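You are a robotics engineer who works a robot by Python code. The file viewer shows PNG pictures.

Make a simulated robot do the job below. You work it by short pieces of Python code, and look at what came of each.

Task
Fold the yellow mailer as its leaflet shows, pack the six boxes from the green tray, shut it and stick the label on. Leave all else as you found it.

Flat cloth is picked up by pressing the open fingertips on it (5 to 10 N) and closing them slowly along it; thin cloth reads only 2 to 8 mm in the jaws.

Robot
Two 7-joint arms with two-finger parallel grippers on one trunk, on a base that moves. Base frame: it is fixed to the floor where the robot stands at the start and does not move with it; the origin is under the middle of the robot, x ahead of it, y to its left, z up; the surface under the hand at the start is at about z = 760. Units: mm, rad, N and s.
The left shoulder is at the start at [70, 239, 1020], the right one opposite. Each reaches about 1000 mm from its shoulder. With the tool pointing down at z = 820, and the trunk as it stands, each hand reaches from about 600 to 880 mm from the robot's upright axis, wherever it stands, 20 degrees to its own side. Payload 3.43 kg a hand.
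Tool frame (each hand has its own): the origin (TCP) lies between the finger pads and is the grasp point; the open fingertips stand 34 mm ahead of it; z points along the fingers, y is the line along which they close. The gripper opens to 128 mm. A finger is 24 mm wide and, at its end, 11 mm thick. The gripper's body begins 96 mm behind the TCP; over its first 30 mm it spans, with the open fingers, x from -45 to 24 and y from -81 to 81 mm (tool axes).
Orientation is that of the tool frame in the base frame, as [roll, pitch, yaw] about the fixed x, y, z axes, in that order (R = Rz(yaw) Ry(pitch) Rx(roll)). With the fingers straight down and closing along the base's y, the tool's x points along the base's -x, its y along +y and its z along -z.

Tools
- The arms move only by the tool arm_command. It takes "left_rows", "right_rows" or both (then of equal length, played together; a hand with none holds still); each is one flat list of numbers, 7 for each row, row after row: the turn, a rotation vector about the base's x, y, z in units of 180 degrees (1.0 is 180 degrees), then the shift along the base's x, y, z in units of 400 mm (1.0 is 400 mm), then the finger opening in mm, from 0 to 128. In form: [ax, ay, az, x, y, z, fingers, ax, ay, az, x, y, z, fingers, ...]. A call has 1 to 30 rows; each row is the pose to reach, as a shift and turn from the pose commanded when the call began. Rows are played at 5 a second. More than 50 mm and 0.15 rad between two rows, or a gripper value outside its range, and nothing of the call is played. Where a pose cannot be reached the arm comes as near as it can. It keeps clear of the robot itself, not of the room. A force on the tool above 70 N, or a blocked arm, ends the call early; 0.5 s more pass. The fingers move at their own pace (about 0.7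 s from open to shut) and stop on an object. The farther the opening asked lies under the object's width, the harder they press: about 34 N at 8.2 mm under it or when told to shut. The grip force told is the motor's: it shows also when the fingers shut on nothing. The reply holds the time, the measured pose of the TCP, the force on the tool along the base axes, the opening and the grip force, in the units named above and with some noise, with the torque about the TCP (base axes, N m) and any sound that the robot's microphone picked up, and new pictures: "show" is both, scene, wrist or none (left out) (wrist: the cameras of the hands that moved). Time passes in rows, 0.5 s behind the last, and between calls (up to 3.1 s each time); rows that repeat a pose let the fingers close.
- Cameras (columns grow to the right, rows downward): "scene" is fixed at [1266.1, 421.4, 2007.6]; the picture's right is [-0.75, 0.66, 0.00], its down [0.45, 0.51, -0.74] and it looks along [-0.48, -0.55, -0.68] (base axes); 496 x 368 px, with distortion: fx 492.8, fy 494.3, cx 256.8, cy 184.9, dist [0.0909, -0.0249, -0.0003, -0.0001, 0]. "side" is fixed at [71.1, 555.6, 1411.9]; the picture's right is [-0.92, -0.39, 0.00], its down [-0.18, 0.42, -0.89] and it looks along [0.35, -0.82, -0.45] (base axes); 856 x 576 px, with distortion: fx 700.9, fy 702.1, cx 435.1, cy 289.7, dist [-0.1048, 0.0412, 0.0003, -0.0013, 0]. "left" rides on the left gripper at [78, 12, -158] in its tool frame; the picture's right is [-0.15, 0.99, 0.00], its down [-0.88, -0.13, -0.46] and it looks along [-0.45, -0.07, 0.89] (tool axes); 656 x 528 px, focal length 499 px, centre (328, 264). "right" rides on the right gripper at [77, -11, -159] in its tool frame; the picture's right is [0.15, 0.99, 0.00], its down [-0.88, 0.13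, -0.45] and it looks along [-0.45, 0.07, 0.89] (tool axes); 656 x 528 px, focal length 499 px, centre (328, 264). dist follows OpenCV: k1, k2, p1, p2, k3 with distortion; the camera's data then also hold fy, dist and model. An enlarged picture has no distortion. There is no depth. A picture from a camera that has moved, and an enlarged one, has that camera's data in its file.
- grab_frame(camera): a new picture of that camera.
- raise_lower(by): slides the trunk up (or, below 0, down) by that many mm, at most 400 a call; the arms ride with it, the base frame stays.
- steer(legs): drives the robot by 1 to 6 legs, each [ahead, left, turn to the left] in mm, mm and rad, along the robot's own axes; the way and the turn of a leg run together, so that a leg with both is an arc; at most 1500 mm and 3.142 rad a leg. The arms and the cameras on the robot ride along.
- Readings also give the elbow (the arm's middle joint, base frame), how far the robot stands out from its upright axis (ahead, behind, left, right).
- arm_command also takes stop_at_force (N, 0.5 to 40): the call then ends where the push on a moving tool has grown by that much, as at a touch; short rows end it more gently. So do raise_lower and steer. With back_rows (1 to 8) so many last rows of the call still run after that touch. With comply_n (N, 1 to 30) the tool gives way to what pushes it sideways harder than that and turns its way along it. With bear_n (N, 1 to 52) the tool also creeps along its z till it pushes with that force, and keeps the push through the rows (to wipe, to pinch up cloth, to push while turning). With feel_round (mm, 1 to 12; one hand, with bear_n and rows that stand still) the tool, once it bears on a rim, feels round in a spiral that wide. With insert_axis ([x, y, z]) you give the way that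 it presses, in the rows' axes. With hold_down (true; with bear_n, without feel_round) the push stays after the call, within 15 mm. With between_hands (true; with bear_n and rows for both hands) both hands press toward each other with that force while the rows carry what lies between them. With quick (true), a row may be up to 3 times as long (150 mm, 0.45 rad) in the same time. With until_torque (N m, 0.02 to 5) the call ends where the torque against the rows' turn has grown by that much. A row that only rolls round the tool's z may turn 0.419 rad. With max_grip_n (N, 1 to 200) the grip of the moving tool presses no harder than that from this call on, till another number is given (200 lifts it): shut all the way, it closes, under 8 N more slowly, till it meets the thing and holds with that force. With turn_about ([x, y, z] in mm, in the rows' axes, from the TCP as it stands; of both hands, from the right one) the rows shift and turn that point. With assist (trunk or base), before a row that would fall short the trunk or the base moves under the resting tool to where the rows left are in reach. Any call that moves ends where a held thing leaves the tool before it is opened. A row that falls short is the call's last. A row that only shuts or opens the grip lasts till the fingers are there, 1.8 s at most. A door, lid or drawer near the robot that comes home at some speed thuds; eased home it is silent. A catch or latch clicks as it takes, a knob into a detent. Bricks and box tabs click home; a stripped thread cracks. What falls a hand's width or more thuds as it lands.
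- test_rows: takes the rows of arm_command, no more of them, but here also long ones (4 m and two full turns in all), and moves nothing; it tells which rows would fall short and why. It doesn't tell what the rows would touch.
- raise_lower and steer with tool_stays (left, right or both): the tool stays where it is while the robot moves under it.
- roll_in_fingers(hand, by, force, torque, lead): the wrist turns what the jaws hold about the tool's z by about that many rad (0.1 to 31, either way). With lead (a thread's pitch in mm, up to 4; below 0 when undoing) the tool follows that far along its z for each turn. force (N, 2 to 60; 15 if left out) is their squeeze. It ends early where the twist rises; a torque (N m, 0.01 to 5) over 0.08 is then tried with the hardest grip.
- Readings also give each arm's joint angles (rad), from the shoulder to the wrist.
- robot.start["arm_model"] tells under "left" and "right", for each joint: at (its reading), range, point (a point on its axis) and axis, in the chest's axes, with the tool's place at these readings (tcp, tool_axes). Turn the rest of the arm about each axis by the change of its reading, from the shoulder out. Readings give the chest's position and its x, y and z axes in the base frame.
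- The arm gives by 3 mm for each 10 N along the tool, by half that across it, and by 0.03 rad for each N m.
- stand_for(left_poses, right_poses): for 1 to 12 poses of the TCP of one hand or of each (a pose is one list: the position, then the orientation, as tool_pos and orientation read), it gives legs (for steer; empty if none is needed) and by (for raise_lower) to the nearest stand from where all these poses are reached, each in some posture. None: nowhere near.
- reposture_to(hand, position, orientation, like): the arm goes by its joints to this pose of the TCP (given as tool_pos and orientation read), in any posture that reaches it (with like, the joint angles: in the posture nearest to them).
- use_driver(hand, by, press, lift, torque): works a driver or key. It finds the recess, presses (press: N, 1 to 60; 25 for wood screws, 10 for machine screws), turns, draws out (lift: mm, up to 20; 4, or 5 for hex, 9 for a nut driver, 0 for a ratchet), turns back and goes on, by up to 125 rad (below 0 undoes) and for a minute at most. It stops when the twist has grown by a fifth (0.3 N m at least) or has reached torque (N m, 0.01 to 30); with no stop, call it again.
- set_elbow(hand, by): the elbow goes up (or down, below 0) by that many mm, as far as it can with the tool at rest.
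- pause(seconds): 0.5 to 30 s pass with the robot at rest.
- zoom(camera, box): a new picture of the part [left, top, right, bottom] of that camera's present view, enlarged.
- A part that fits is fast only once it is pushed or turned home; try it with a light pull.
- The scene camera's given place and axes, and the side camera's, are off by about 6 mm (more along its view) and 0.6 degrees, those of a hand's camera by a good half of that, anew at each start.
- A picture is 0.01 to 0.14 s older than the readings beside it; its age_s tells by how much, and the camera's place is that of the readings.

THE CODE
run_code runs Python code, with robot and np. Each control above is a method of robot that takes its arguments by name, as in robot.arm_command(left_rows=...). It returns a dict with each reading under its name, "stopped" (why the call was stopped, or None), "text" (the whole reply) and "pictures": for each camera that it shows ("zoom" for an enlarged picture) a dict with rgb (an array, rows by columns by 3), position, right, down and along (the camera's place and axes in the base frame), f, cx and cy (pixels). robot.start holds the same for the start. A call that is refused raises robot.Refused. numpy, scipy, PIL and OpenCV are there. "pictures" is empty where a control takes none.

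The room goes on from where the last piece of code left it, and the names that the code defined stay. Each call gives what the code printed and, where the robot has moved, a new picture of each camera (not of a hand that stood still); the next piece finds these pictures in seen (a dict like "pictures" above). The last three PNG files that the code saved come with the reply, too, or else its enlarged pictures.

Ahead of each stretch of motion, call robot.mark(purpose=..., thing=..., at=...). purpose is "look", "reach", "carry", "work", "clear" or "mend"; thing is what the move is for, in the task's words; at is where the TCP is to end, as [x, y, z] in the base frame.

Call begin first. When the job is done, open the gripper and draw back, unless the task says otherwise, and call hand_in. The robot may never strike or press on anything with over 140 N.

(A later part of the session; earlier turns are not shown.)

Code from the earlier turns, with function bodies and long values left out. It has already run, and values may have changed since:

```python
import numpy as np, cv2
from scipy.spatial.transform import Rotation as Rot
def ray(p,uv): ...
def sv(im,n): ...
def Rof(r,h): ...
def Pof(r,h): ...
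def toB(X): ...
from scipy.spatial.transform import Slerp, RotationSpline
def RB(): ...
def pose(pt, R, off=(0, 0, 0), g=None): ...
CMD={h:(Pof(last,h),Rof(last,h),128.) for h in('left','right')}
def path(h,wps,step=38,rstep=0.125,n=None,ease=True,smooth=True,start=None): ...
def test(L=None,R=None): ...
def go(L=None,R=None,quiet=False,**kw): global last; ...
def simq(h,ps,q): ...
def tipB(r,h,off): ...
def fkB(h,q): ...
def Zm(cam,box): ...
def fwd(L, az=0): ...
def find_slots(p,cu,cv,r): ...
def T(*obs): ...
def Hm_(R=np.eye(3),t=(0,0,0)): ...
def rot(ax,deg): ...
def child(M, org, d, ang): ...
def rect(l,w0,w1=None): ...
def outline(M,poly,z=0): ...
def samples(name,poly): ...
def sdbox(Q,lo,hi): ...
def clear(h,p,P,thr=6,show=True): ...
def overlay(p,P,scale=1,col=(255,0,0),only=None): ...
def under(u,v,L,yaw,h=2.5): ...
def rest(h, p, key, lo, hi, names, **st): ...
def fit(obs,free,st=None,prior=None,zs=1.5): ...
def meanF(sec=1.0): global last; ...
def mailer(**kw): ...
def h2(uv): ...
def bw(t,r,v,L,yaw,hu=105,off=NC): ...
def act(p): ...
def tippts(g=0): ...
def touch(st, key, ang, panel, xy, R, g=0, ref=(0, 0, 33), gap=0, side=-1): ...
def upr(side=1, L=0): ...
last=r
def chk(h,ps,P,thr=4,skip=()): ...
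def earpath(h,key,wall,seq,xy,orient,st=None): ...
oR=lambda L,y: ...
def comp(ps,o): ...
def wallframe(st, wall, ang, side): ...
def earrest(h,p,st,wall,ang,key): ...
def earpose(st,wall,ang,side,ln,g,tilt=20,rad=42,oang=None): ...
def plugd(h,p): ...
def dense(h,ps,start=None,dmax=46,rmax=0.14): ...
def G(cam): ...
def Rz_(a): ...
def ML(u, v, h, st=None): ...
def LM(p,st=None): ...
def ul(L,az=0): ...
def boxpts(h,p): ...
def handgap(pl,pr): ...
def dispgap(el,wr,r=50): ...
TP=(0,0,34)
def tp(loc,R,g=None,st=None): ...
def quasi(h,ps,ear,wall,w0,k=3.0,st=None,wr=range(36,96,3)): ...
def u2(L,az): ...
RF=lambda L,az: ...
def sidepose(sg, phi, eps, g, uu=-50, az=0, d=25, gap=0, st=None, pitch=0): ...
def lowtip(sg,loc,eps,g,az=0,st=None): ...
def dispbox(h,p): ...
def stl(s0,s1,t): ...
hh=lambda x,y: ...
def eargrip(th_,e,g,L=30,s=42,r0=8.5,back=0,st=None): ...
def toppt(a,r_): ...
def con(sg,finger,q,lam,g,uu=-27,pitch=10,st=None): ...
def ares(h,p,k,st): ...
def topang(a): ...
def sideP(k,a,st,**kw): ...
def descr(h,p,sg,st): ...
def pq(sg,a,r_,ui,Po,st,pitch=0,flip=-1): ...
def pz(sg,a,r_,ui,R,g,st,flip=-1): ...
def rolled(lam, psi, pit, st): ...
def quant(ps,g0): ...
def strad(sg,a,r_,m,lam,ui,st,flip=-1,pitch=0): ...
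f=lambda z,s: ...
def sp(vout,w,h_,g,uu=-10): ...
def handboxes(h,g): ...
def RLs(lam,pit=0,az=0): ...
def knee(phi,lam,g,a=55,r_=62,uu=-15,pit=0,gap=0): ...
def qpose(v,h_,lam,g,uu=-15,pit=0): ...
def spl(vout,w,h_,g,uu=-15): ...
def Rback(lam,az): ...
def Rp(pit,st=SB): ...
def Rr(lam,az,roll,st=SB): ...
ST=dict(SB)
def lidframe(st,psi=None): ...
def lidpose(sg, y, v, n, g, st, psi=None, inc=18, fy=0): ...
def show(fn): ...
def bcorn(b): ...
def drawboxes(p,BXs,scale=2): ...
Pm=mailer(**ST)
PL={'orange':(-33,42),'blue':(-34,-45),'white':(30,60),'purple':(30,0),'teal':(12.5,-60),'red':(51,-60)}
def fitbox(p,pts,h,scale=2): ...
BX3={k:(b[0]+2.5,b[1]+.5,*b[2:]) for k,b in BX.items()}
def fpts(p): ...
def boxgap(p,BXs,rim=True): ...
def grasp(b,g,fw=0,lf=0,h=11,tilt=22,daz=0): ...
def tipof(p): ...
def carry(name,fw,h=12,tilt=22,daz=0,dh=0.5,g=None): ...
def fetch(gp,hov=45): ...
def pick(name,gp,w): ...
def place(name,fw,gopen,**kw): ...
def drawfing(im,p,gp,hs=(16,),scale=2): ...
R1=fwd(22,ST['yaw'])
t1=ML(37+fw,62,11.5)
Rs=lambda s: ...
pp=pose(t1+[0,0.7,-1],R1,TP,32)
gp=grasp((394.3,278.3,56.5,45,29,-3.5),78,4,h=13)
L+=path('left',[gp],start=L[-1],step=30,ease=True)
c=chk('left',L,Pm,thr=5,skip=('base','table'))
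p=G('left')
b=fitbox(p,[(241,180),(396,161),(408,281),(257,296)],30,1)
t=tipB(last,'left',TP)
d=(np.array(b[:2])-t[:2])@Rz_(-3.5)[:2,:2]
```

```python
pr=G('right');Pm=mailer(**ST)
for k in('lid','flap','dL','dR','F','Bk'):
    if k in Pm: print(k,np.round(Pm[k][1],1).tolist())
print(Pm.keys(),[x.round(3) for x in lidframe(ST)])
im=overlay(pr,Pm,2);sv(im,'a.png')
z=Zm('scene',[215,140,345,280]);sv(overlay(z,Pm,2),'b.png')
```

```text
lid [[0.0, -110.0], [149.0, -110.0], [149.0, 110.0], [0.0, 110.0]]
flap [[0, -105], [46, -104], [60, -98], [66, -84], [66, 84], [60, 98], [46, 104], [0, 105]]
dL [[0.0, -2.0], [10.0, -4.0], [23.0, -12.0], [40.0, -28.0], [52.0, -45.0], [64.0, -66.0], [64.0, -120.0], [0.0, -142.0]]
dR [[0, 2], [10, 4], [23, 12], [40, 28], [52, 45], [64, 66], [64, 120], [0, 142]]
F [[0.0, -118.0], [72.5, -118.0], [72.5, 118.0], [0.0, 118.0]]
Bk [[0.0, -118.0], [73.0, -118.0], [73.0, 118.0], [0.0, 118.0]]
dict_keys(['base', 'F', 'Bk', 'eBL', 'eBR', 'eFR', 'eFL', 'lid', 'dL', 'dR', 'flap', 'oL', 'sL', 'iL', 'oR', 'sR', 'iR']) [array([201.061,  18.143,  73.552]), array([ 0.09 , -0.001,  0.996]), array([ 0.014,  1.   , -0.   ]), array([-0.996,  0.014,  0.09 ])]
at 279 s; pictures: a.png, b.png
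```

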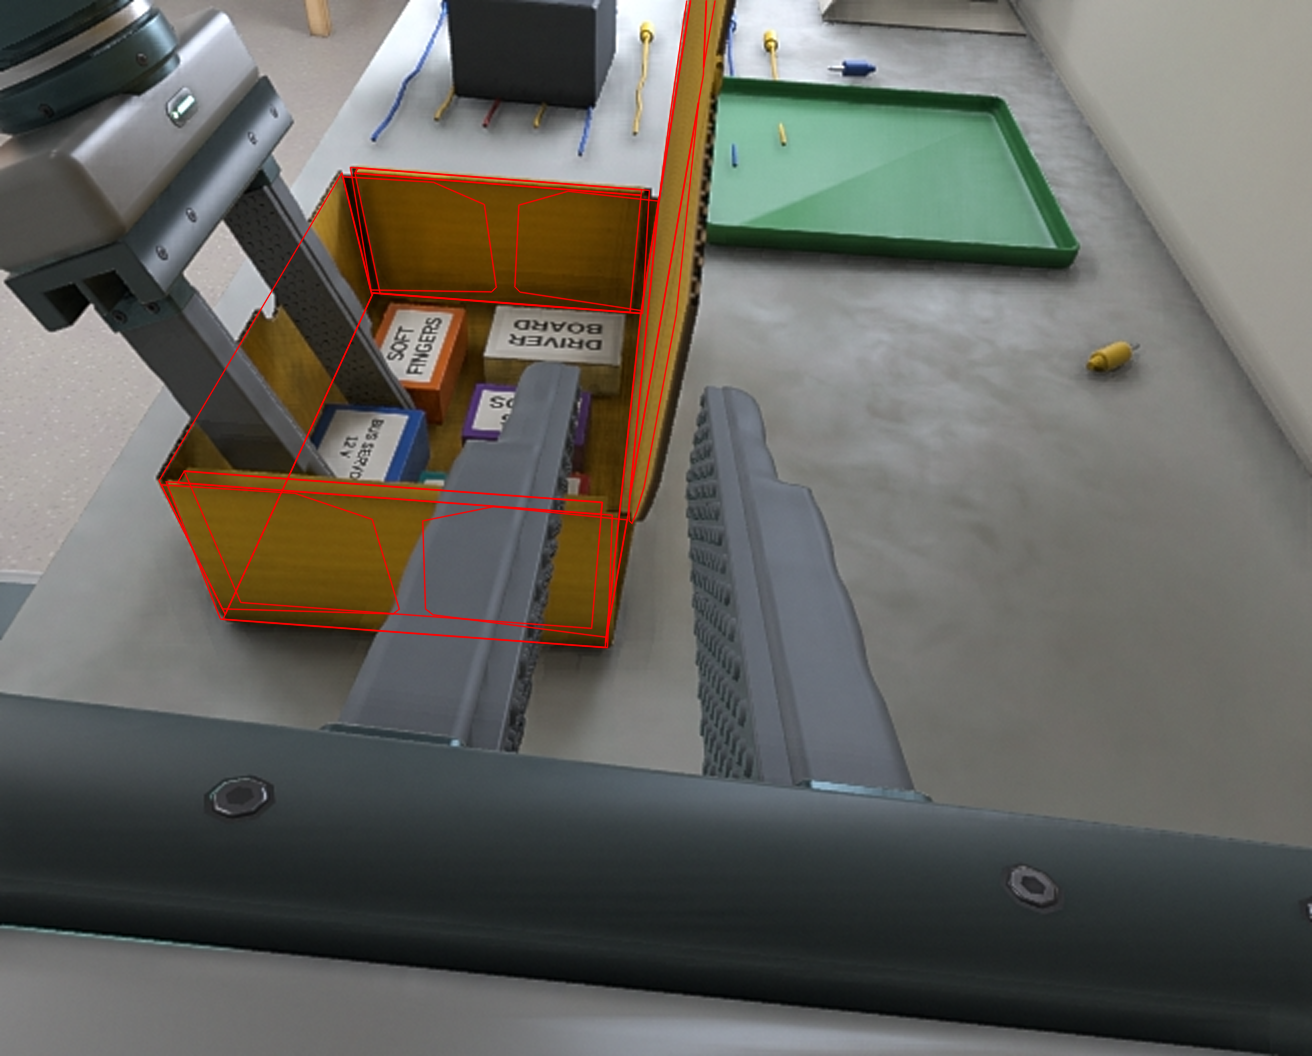

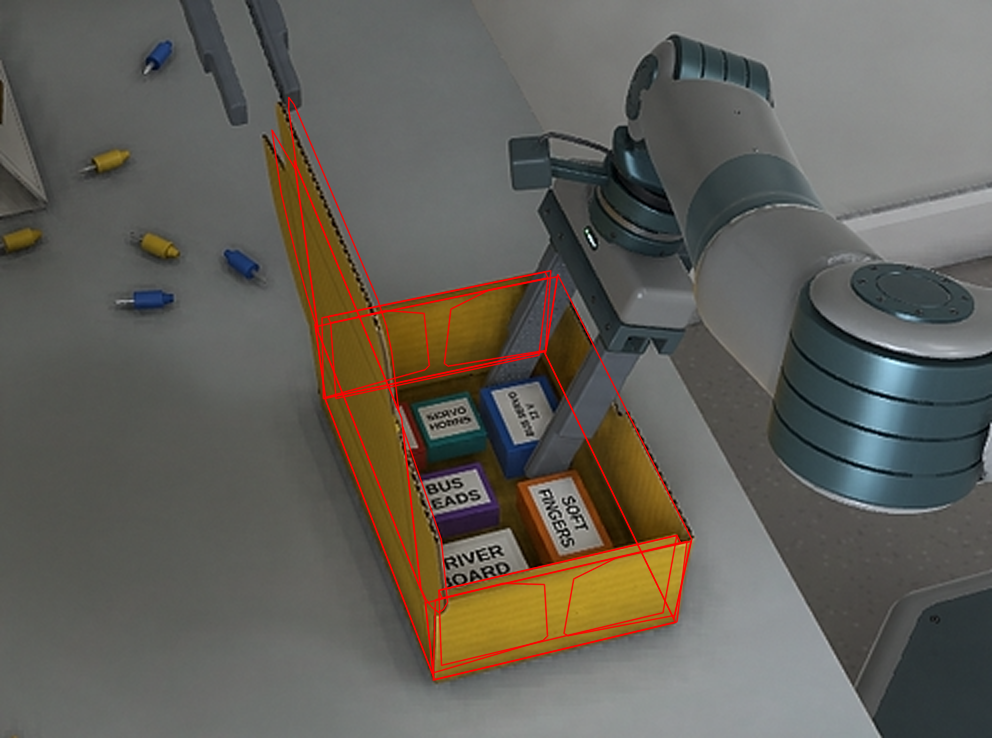

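```python
o,ey,ev,en=lidframe(ST)
for uv in((721,70),(711,160),(701,250)):
    oo,d=ray(pr,hh(*uv));oo=toB(oo);d=RB().T@d;t_=((-174-(oo-o)@ev)/(d@ev));X=oo+t_*d;print('y,n',round((X-o)@ey,1),round((X-o)@en,1))
ST['lid']=-1.2;ST['dL']=0;Pm=mailer(**ST)
offR=Pof(last,'right')-CMD['right'][0];print('offR',RB().T@offR)
t0=tipof(CMD['left']);R0=CMD['left'][1]
pre=lidpose(1,98,204,-24,56,ST,fy=1);pin=lidpose(1,98,155,-21,56,ST,fy=1)
sl=Slerp([0,1],Rot.from_matrix([R0,pre[1]]));Rs=lambda s:sl([s]).as_matrix()[0]
W=[pose((t0[0],t0[1],72),R0,TP,68),pose((t0[0]+8,t0[1]+40,112),Rs(.08),TP,68),pose((118,130,140),Rs(.4),TP,56),pose((165,222,162),Rs(.75),TP,56),pose((222,240,170),Rs(.95),TP,56),pre,pin]
L=quant(path('left',W,step=42),68)[:-1]+[pin]
print(np.array([[*tipof(p),p[2]] for p in L]).round());print(chk('left',L,Pm,thr=10,skip=('base','table')))
for x in simq('left',L[::2],last['left_joint angles']):print(x)
hold=lidpose(-1,112,80,0,24,ST)
Rr_=comp(path('right',[lidpose(-1,112,180,0,24,ST),hold],n=len(L)-6,start=(Pof(last,'right'),)+CMD['right'][1:]),offR)
Rr_=[CMD['right']]*3+Rr_+[Rr_[-1]]*3
print(chk('right',Rr_,Pm,thr=8),min(handgap(a,b) for a,b in zip(L,Rr_)))
_=test(L,Rr_)
```

```text
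y,n 174.2 0.0
y,n 156.7 -1.3
y,n 136.7 -2.8
offR [-1.55460686 -1.43986024  0.7       ]
[[ 87. -23.  38.  68.]
 [ 87. -23.  72.  68.]
 [ 91.  -3. 101.  68.]
 [ 96.  25. 115.  68.]
 [101.  49. 122.  68.]
 [104.  72. 128.  62.]
 [109.  95. 133.  62.]
 [113. 116. 137.  58.]
 [120. 135. 141.  58.]
 [126. 155. 146.  58.]
 [132. 175. 150.  58.]
 [139. 193. 154.  58.]
 [148. 209. 158.  58.]
 [160. 220. 161.  58.]
 [176. 226. 164.  58.]
 [193. 232. 167.  58.]
 [212. 237. 169.  58.]
 [239. 239. 169.  58.]
 [268. 218. 165.  58.]
 [269. 192. 165.  58.]
 [263. 172. 166.  56.]]
[(20, [('dL', 'f+', 8.0)])]
(array([ 1.85,  0.03, -1.79,  1.88, -1.74,  1.39,  1.86]), np.float64(0.0), array([ 24., 303., 375.]), array([-15., -22., 288.]))
(array([ 1.93,  0.13, -1.72,  1.95, -1.69,  1.38,  1.76]), np.float64(0.0), array([ 12., 346., 410.]), array([-17.,  15., 348.]))
(array([ 1.93,  0.36, -1.7 ,  2.11, -1.78,  1.27,  1.6 ]), np.float64(0.0), array([ -4., 441., 405.]), array([-17., 106., 358.]))
(array([ 1.89,  0.59, -1.68,  2.22, -1.85,  1.11,  1.36]), np.float64(0.0), array([-35., 532., 378.]), array([-12., 196., 352.]))
(array([ 1.83,  0.8 , -1.66,  2.22, -1.8 ,  0.91,  1.  ]), np.float64(0.0), array([-80., 604., 344.]), array([  6., 277., 340.]))
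(array([ 1.74,  0.96, -1.6 ,  2.15, -1.56,  0.76,  0.5 ]), np.float64(0.1), array([-124.,  653.,  308.]), array([ 33., 354., 326.]))
(array([ 1.56,  1.04, -1.43,  2.  , -1.2 ,  0.76, -0.1 ]), np.float64(0.1), array([-148.,  673.,  266.]), array([ 72., 419., 308.]))
(array([ 1.4 ,  1.  , -1.26,  1.77, -0.91,  0.9 , -0.59]), np.float64(0.1), array([-136.,  663.,  229.]), array([129., 461., 288.]))
(array([ 1.32,  0.87, -1.14,  1.47, -0.73,  1.13, -0.95]), np.float64(0.1), array([-100.,  630.,  202.]), array([200., 488., 268.]))
(array([ 1.34,  0.66, -1.11,  1.09, -0.68,  1.34, -1.18]), np.float64(0.1), array([-42., 561., 196.]), array([280., 475., 248.]))
(array([ 1.34,  0.63, -1.13,  1.17, -0.7 ,  1.25, -1.13]), np.float64(0.0), array([-35., 550., 192.]), array([276., 429., 248.]))
[(7, [('dR', 'f-', 6.9)]), (8, [('dR', 'f-', 5.8)]), (9, [('dR', 'f-', 5.0)]), (10, [('dR', 'f-', 4.5), ('dR', 'F-', 6.0)]), (11, [('dR', 'f-', 4.2), ('dR', 'F-', 4.2)]), (12, [('lid', 'f-', 6.1), ('dR', 'f-', 4.2), ('dR', 'F-', 4.2)]), (13, [('lid', 'f-', 4.6), ('dR', 'f-', 4.6), ('dR', 'F-', 4.6)]), (14, [('lid', 'f-', 5.4), ('dR', 'f-', 5.4), ('dR', 'F-', 5.4)]), (15, [('lid', 'f-', 6.7), ('dR', 'f-', 6.7), ('dR', 'F-', 6.7)])] 146.0
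every row is in reach
at 279 s; pictures: scene, side
```

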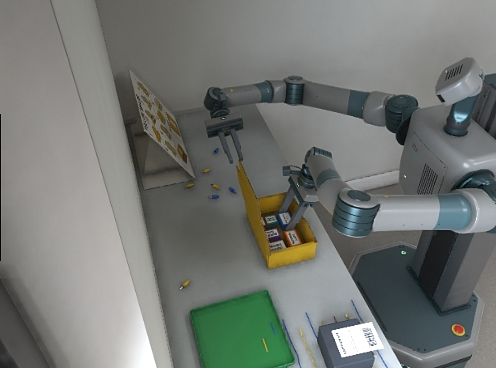

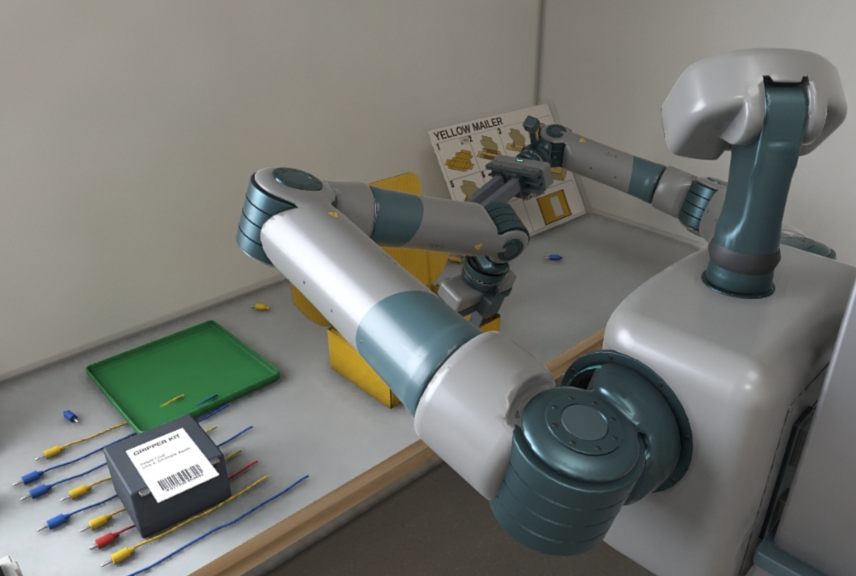

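```python
def lidc(p,st=None,psi=None,off=TP):
    o,ey,ev,en=lidframe(st or ST,psi);X=toB(p[0]+p[1]@np.array(off,float))-o;return np.array([X@ey,X@ev,X@en])
print(np.array([lidc(p) for p in Rr_]).round(1))
print(lidc((Pof(last,'right'),Rof(last,'right'))).round(1), (RB().T@hold[1]).round(2))
im=overlay(pr,Pm,2,only=['dR','lid']);sv(im[:600,500:900],'a.png')
```

```text
[[ 111.9 -205.     6.5]
 [ 111.9 -205.     6.5]
 [ 111.9 -205.     6.5]
 [ 111.7 -199.7    4.5]
 [ 111.5 -190.9    1.4]
 [ 111.4 -182.1   -1. ]
 [ 111.6 -173.3   -2.4]
 [ 111.7 -164.4   -3.6]
 [ 111.8 -155.4   -4.7]
 [ 111.9 -146.3   -5.5]
 [ 112.  -137.1   -6. ]
 [ 112.  -127.9   -6.3]
 [ 112.  -118.6   -6.3]
 [ 111.9 -109.3   -5.9]
 [ 111.9  -99.9   -5.1]
 [ 111.7  -90.4   -3.8]
 [ 111.6  -82.8   -2.5]
 [ 111.5  -78.5   -1.6]
 [ 111.5  -78.5   -1.6]
 [ 111.5  -78.5   -1.6]
 [ 111.5  -78.5   -1.6]]
[ 112.3 -206.5    8. ] [[ 0.11  0.99 -0.02]
 [ 0.31 -0.01  0.95]
 [ 0.95 -0.11 -0.31]]
at 279 s; pictures: a.png
```

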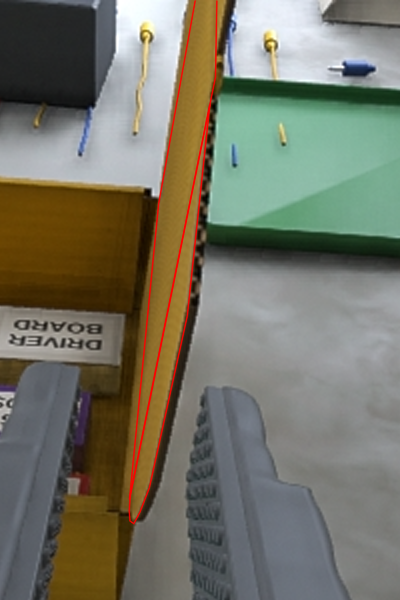

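```python
ST['lid']=-1.7;Pm=mailer(**ST)
pre=lidpose(1,98,204,-24,56,ST,fy=1);pin=lidpose(1,98,156,-21,56,ST,fy=1)
sl=Slerp([0,1],Rot.from_matrix([R0,pre[1]]));Rs=lambda s:sl([s]).as_matrix()[0]
W=[pose((t0[0],t0[1],72),R0,TP,68),pose((t0[0]+8,t0[1]+40,112),Rs(.08),TP,68),pose((118,130,140),Rs(.4),TP,56),pose((165,218,162),Rs(.75),TP,56),pose((225,234,170),Rs(.95),TP,56),pre,pin]
L=[(a,b,68 if i<5 else 56) for i,(a,b,_) in enumerate(path('left',W,step=42))]
hold=lidpose(-1,112,80,0,24,ST)
Rr_=comp(path('right',[lidpose(-1,112,188,0,24,ST),hold],n=10,smooth=False,start=(Pof(last,'right'),)+CMD['right'][1:]),offR)
Rr_=[CMD['right']]*(len(L)-10)+Rr_
print(np.array([lidc(p) for p in Rr_[-10:]]).round(1))
c1=chk('left',L,Pm,thr=7,skip=('base','table'));c2=chk('right',Rr_,Pm,thr=6);print(c1,c2,min(handgap(a,b) for a,b in zip(L,Rr_)));assert not c1 and not c2
robot.mark(purpose='reach',thing='lid and left dust flap of the yellow mailer',at=pin[0].tolist())
r=go(L,Rr_)
Pm=mailer(**ST);sv(overlay(G('left'),Pm,2),'a.png');sv(overlay(G('right'),Pm,2),'b.png')
for h in('left','right'):print(lidc((Pof(r,h),Rof(r,h))).round(1))
```

```text
[[ 111.7 -197.2    3.6]
 [ 111.5 -183.9   -1.6]
 [ 111.5 -169.4   -1.6]
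 [ 111.5 -154.8   -1.6]
 [ 111.5 -140.3   -1.6]
 [ 111.5 -125.8   -1.6]
 [ 111.5 -111.2   -1.6]
 [ 111.5  -96.7   -1.6]
 [ 111.5  -85.1   -1.6]
 [ 111.5  -78.5   -1.6]]
[] [] 147.0
left tcp [264.6 206.4 177.1] cmd [265.3 205.6 175.4] z [-0.057 -0.949 -0.311] x [ 0.108 -0.315  0.943] F [-0.8  0.2  0.1] M [-0.02 -0.02  0.01] w 56.6 gf 0.0 q [1.393, 0.651, -1.236, 1.175, -0.618, 1.227, -1.159]
right tcp [214.9 -93.6 194.6] cmd [215.7 -92.9 194.5] z [-0.029  0.952 -0.304] x [0.116 0.305 0.945] F [-0.5 -0.6 -1. ] M [-0.    0.03  0.  ] w 23.7 gf 0.1 q [1.342, 0.834, -1.155, 1.415, -0.637, 1.176, -1.066]
t 283.5 chest [-17.8, -79.6, 1021.8] stopped: None ["left joints allow a turn about the tool's z of: [2.094, -4.887]", "right joints allow a turn about the tool's z of: [4.887, -2.094]", 'stops so far: 1, the hardest at 75 N']
[ 99.4 156.8 -47.9]
[111.6 -79.2  -0.6]
at 284 s; pictures: scene, right, left, side, a.png, b.png
```

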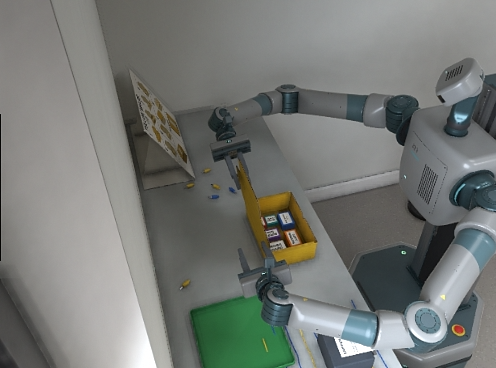

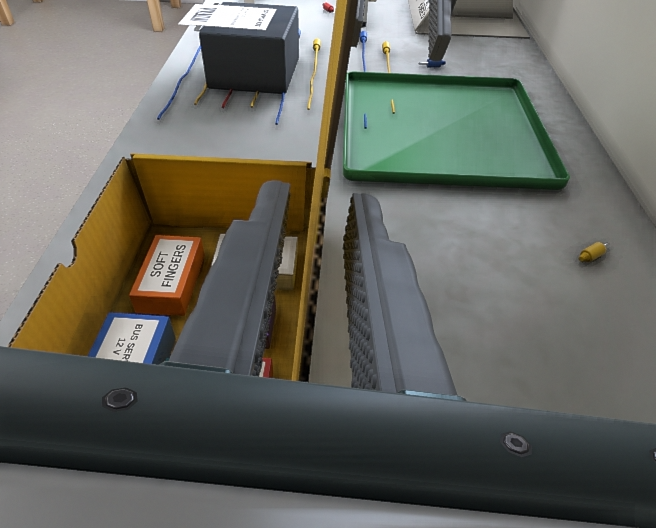

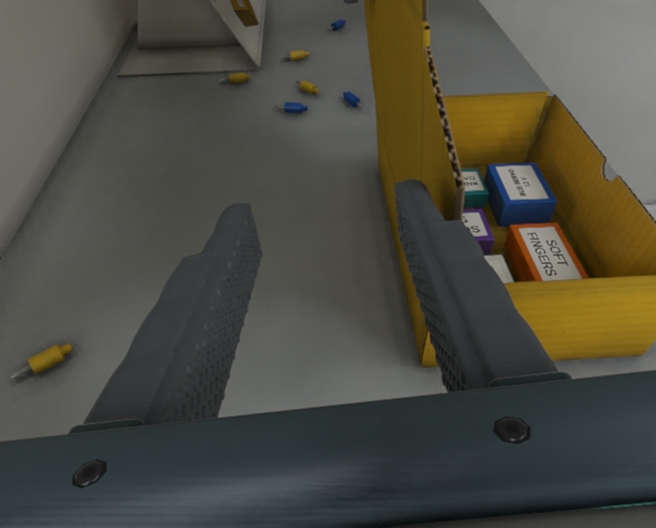

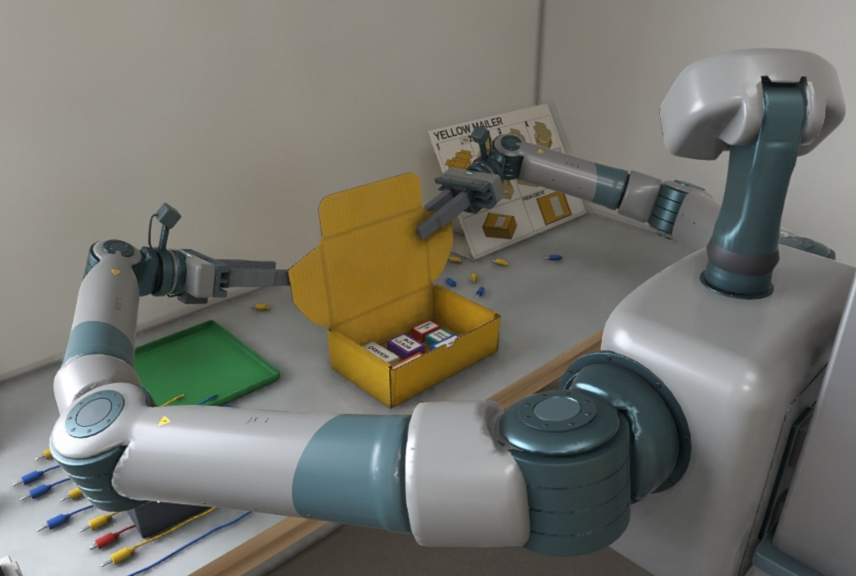

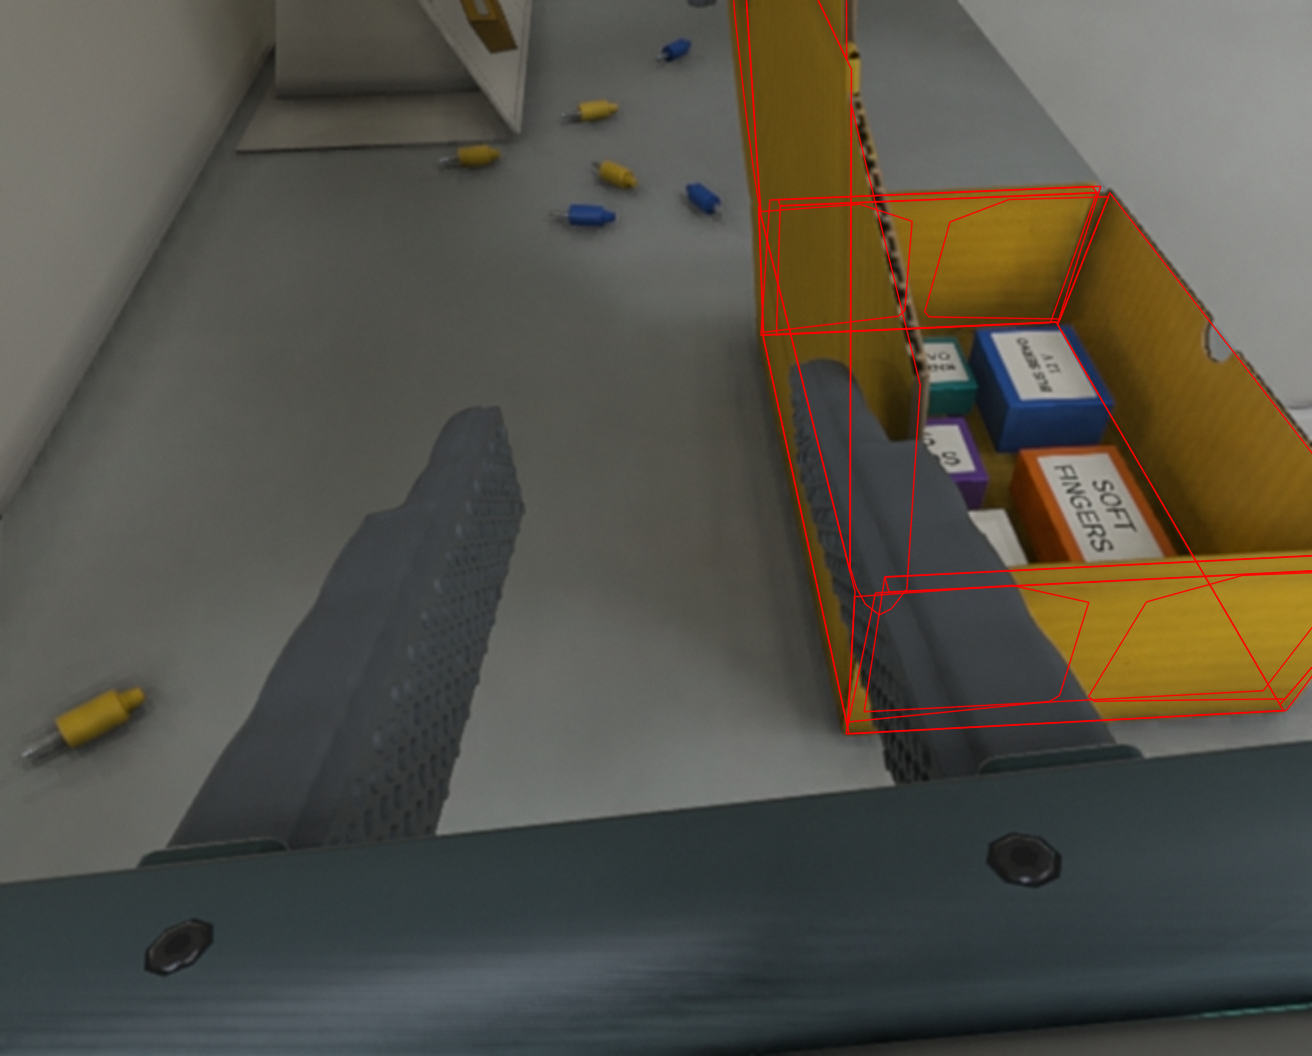

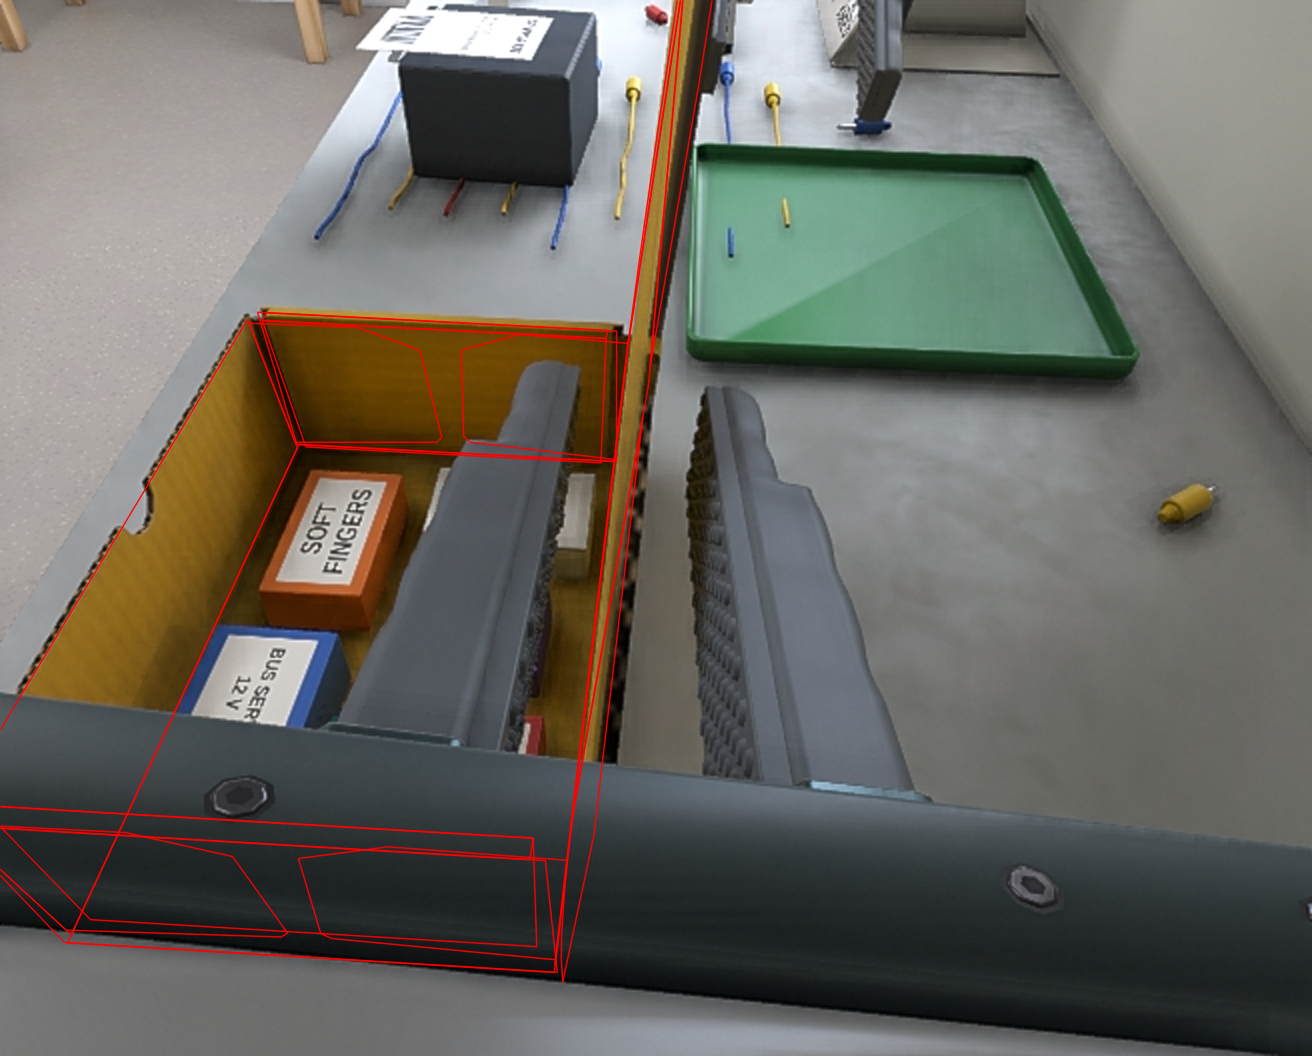

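```python
robot.mark(purpose='reach',thing='lid of the yellow mailer (hold it)',at=CMD['right'][0].tolist())
r=go(R=[(CMD['right'][0],CMD['right'][1],0)],max_grip_n=200,quiet=True);print(r['right_grip_width'],r['right_grip_force'],r['right_contact_force'])
assert 1<r['right_grip_width']<5
offL=Pof(r,'left')-CMD['left'][0]
SW=[(45,-13),(43.5,-2),(39,9),(32,18.5),(23,26.5),(12,33.5),(1,38.5),(-10,40.5),(-21,39),(-31,35),(-40,29.5)]
sw=comp([lidpose(1,98,110+a,n,56,ST,fy=1) for a,n in SW],offL)
robot.mark(purpose='work',thing='fold the left dust flap in',at=sw[-1][0].tolist())
r=go(sw[:8])
```

```text
2.6 33.8 [0.9, -0.3, 1.1]
left tcp [202.9 149.1 182. ] cmd [204.  149.4 181.1] z [-0.057 -0.949 -0.309] x [ 0.108 -0.313  0.943] F [0.5 3.5 0. ] M [-0.03  0.02 -0.07] w 56.6 gf 0.0 q [1.368, 0.714, -1.25, 1.504, -0.677, 0.998, -1.005]
right tcp [215.  -93.2 194.6] cmd [215.7 -92.9 194.5] z [-0.038  0.951 -0.307] x [0.115 0.309 0.944] F [-1.6 -3.6  0.4] M [0.15 0.09 0.41] w 2.6 gf 34.1 q [1.342, 0.831, -1.155, 1.405, -0.634, 1.192, -1.072]
t 286.2 chest [-18.1, -79.6, 1021.8] stopped: None ["left joints allow a turn about the tool's z of: [2.269, -4.887]", 'stops so far: 1, the hardest at 75 N']
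at 286 s; pictures: scene, right, left, side
```

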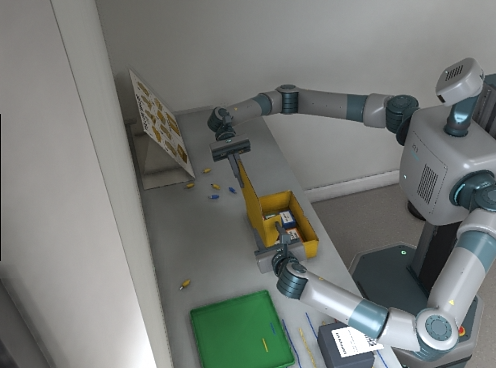

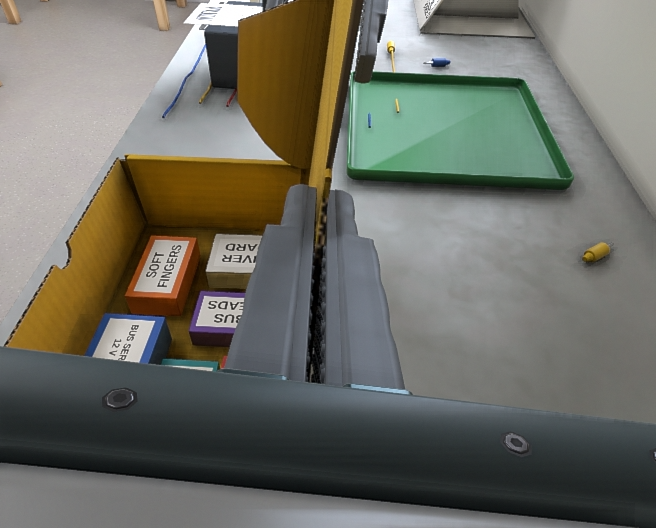

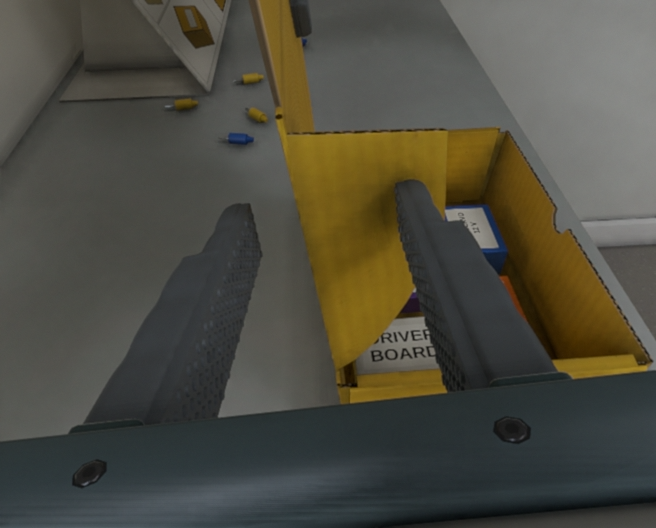

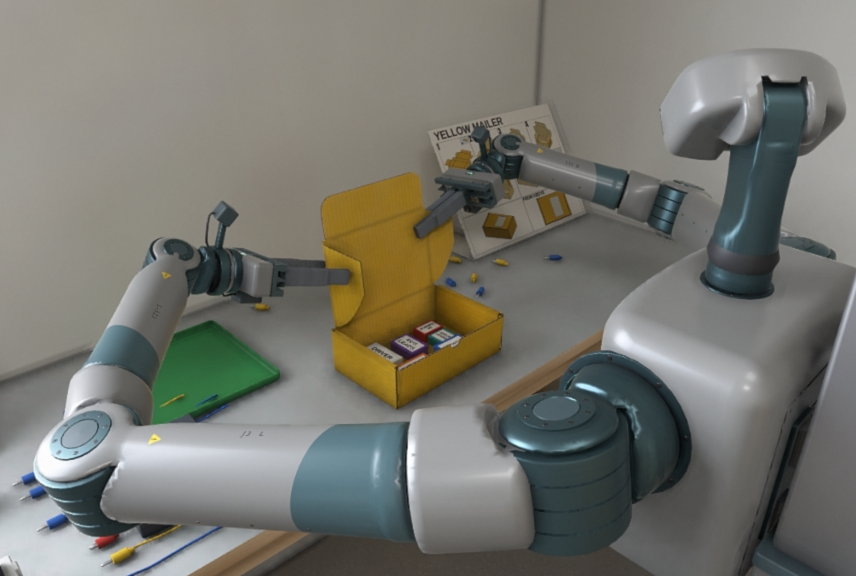

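```python
r=go(sw[8:],stop_at_force=12,quiet=True);print(r['stopped'],RB().T@np.array(r['left_contact_force']))
assert not r['stopped']
r=go([(sw[-1][0],sw[-1][1],0)],max_grip_n=14)
```

```text
None [-0.62649903  1.69041384 -0.5       ]
left tcp [214.2 120.1 178.2] cmd [214.5 119.3 179.8] z [-0.057 -0.949 -0.309] x [ 0.108 -0.313  0.943] F [-0.3 -0.  -0.5] M [ 0.06 -0.12 -0.15] w 8.7 gf 10.3 q [1.389, 0.649, -1.278, 1.468, -0.684, 0.967, -0.998]
right tcp [216.  -92.7 194.2] cmd [215.7 -92.9 194.5] z [-0.023  0.952 -0.306] x [0.118 0.307 0.944] F [ 0.6 -1.7  1.8] M [-0.76  0.07  0.06] w 2.6 gf 33.5 q [1.34, 0.838, -1.155, 1.421, -0.637, 1.171, -1.063]
t 290.8 chest [-17.5, -80.2, 1022.1] stopped: None ['left_mean force: [-0.86, 0.94, 0.18]', 'right_mean force: [0.64, -1.28, 0.39]', "left joints allow a turn about the tool's z of: [2.269, -4.887]", 'stops so far: 1, the hardest at 75 N']
at 291 s; pictures: scene, left, side
```

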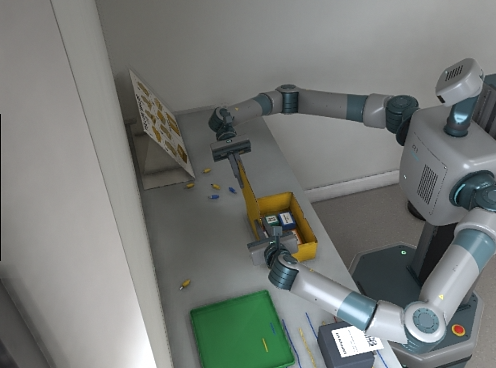

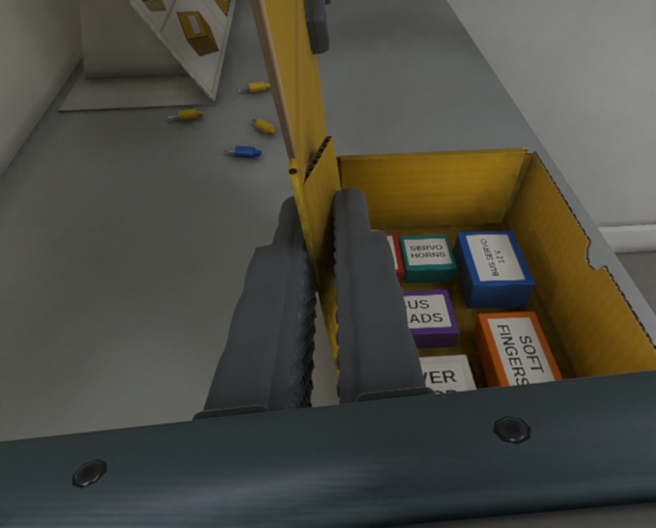

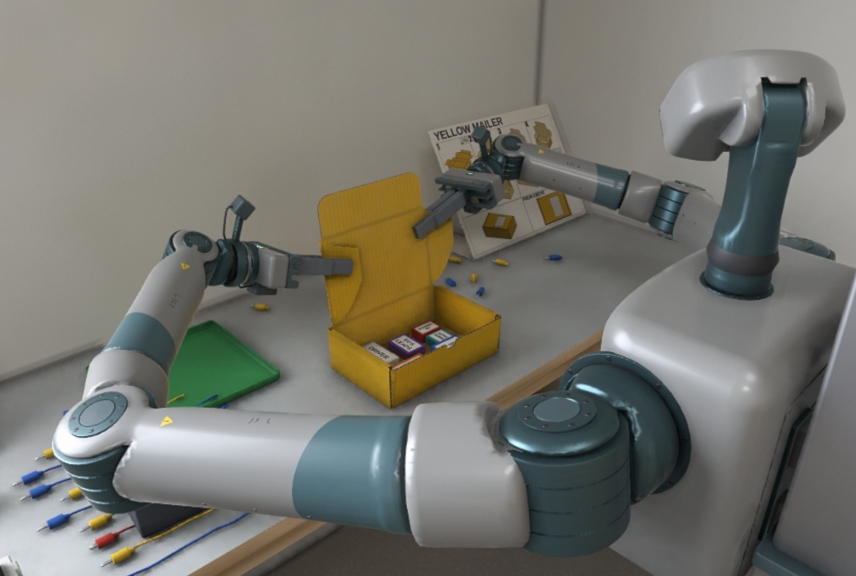

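```python
g2=lidpose(-1,110,156,-21,56,ST,fy=1)
robot.mark(purpose='reach',thing='right dust flap of the yellow mailer',at=g2[0].tolist())
r=go([CMD['left']],[(CMD['right'][0],CMD['right'][1],56)],max_grip_n=28)
pr=G('right');sv(overlay(pr,mailer(**{**ST,'dL':172}),2),'a.png')
for h in('left','right'):print(lidc((Pof(r,h),Rof(r,h))).round(1))
```

```text
left tcp [214.4 120.  178.1] cmd [214.5 119.3 179.8] z [-0.055 -0.949 -0.309] x [ 0.11  -0.314  0.943] F [-1.1 -0.3 -0.1] M [-0.06  0.02 -0.11] w 7.9 gf 25.6 q [1.388, 0.649, -1.278, 1.47, -0.684, 0.963, -0.997]
right tcp [216.  -92.6 193.8] cmd [215.7 -92.9 194.5] z [-0.026  0.952 -0.304] x [0.118 0.305 0.945] F [0.7 0.3 0. ] M [-0.01  0.02 -0.01] w 55.9 gf 0.0 q [1.34, 0.836, -1.155, 1.417, -0.637, 1.173, -1.063]
t 291.6 chest [-17.5, -80.1, 1022.1] stopped: None ['left_mean force: [-0.22, 0.52, 0.16]', 'right_mean force: [0.1, -0.2, 0.05]', "left joints allow a turn about the tool's z of: [2.269, -4.887]", "right joints allow a turn about the tool's z of: [4.887, -2.094]", 'stops so far: 1, the hardest at 75 N']
[94.6 69.8  0.8]
[111.  -78.1  -1.9]
at 292 s; pictures: scene, right, side, a.png
```

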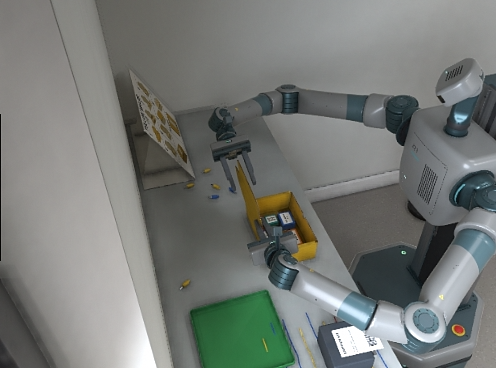

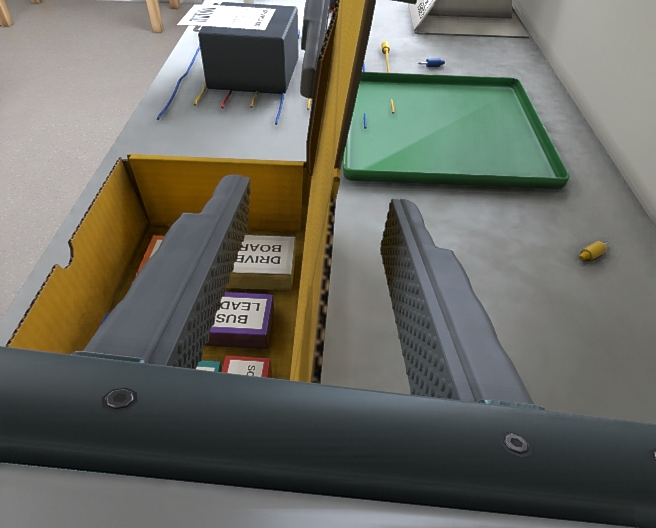

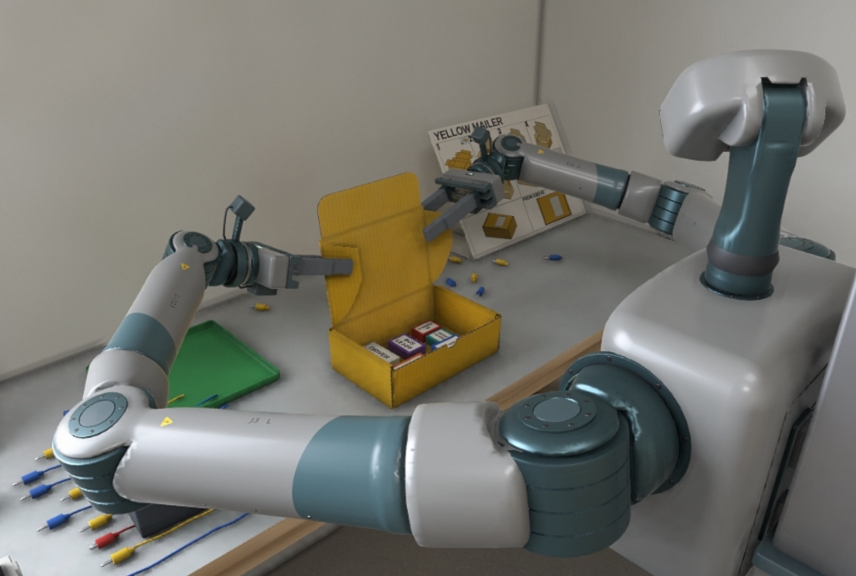

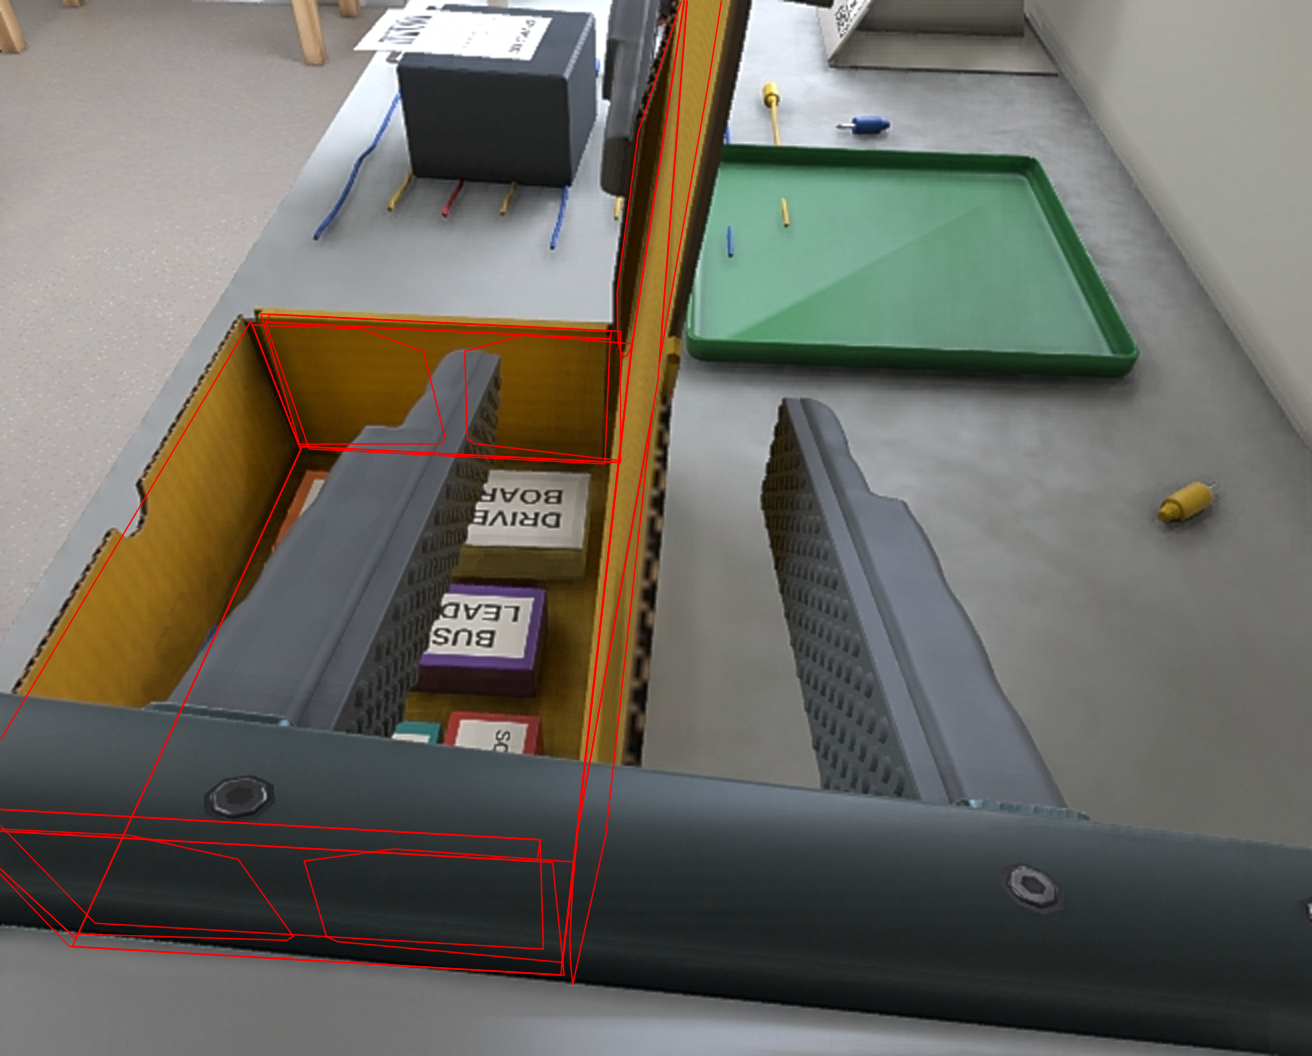

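```python
offR=Pof(last,'right')-CMD['right'][0]
RW=[(100,24,111),(128,16,111),(158,9,110),(183,5,110),(195,-10,110),(186,-27,110),(168,-27,110),(156,-22,110)]
rw=comp([lidpose(-1,y,v,n,56,ST,fy=1) for v,n,y in RW],offR)
Pm=mailer(**{**ST,'dL':172,'lid':-3.2});print(chk('right',[(p[0]+offR,p[1],p[2]) for p in rw],Pm,thr=6))
sw=comp([lidpose(-1,110,110+a,n+(2 if 1<i<8 else 0),56,ST,fy=1) for i,(a,n) in enumerate(SW)],offR)
print(min(handgap(CMD['left'],p) for p in sw))
r=go(R=rw,quiet=True);print(r['stopped'],r['right_contact_force'],r['left_contact_force']);assert not r['stopped'] and np.linalg.norm(r['right_contact_force'])<3
robot.mark(purpose='work',thing='fold the right dust flap in',at=sw[-1][0].tolist())
r=go(R=sw[:8])
```

```text
[(7, [('dR', 'f-', 5.7)])]
134.0
None [0.0, 0.1, -0.8] [0.8, 0.4, 0.5]
left tcp [214.3 118.9 179.3] cmd [214.5 119.3 179.8] z [-0.065 -0.949 -0.308] x [ 0.109 -0.314  0.943] F [-1.3  1.7  0.3] M [-0.22 -0.01 -0.39] w 7.9 gf 27.1 q [1.389, 0.648, -1.274, 1.463, -0.679, 0.976, -1.0]
right tcp [ 197.3 -116.1  195.5] cmd [ 198.9 -114.5  195.6] z [-0.028  0.952 -0.304] x [0.118 0.305 0.945] F [ 0.4 -2.1  1.2] M [0.05 0.   0.01] w 55.9 gf 0.1 q [1.328, 0.895, -1.138, 1.463, -0.621, 1.19, -1.061]
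t 295.6 chest [-18.2, -79.1, 1019.8] stopped: None ["right joints allow a turn about the tool's z of: [4.712, -2.094]", 'stops so far: 1, the hardest at 75 N']
at 296 s; pictures: scene, right, side
```

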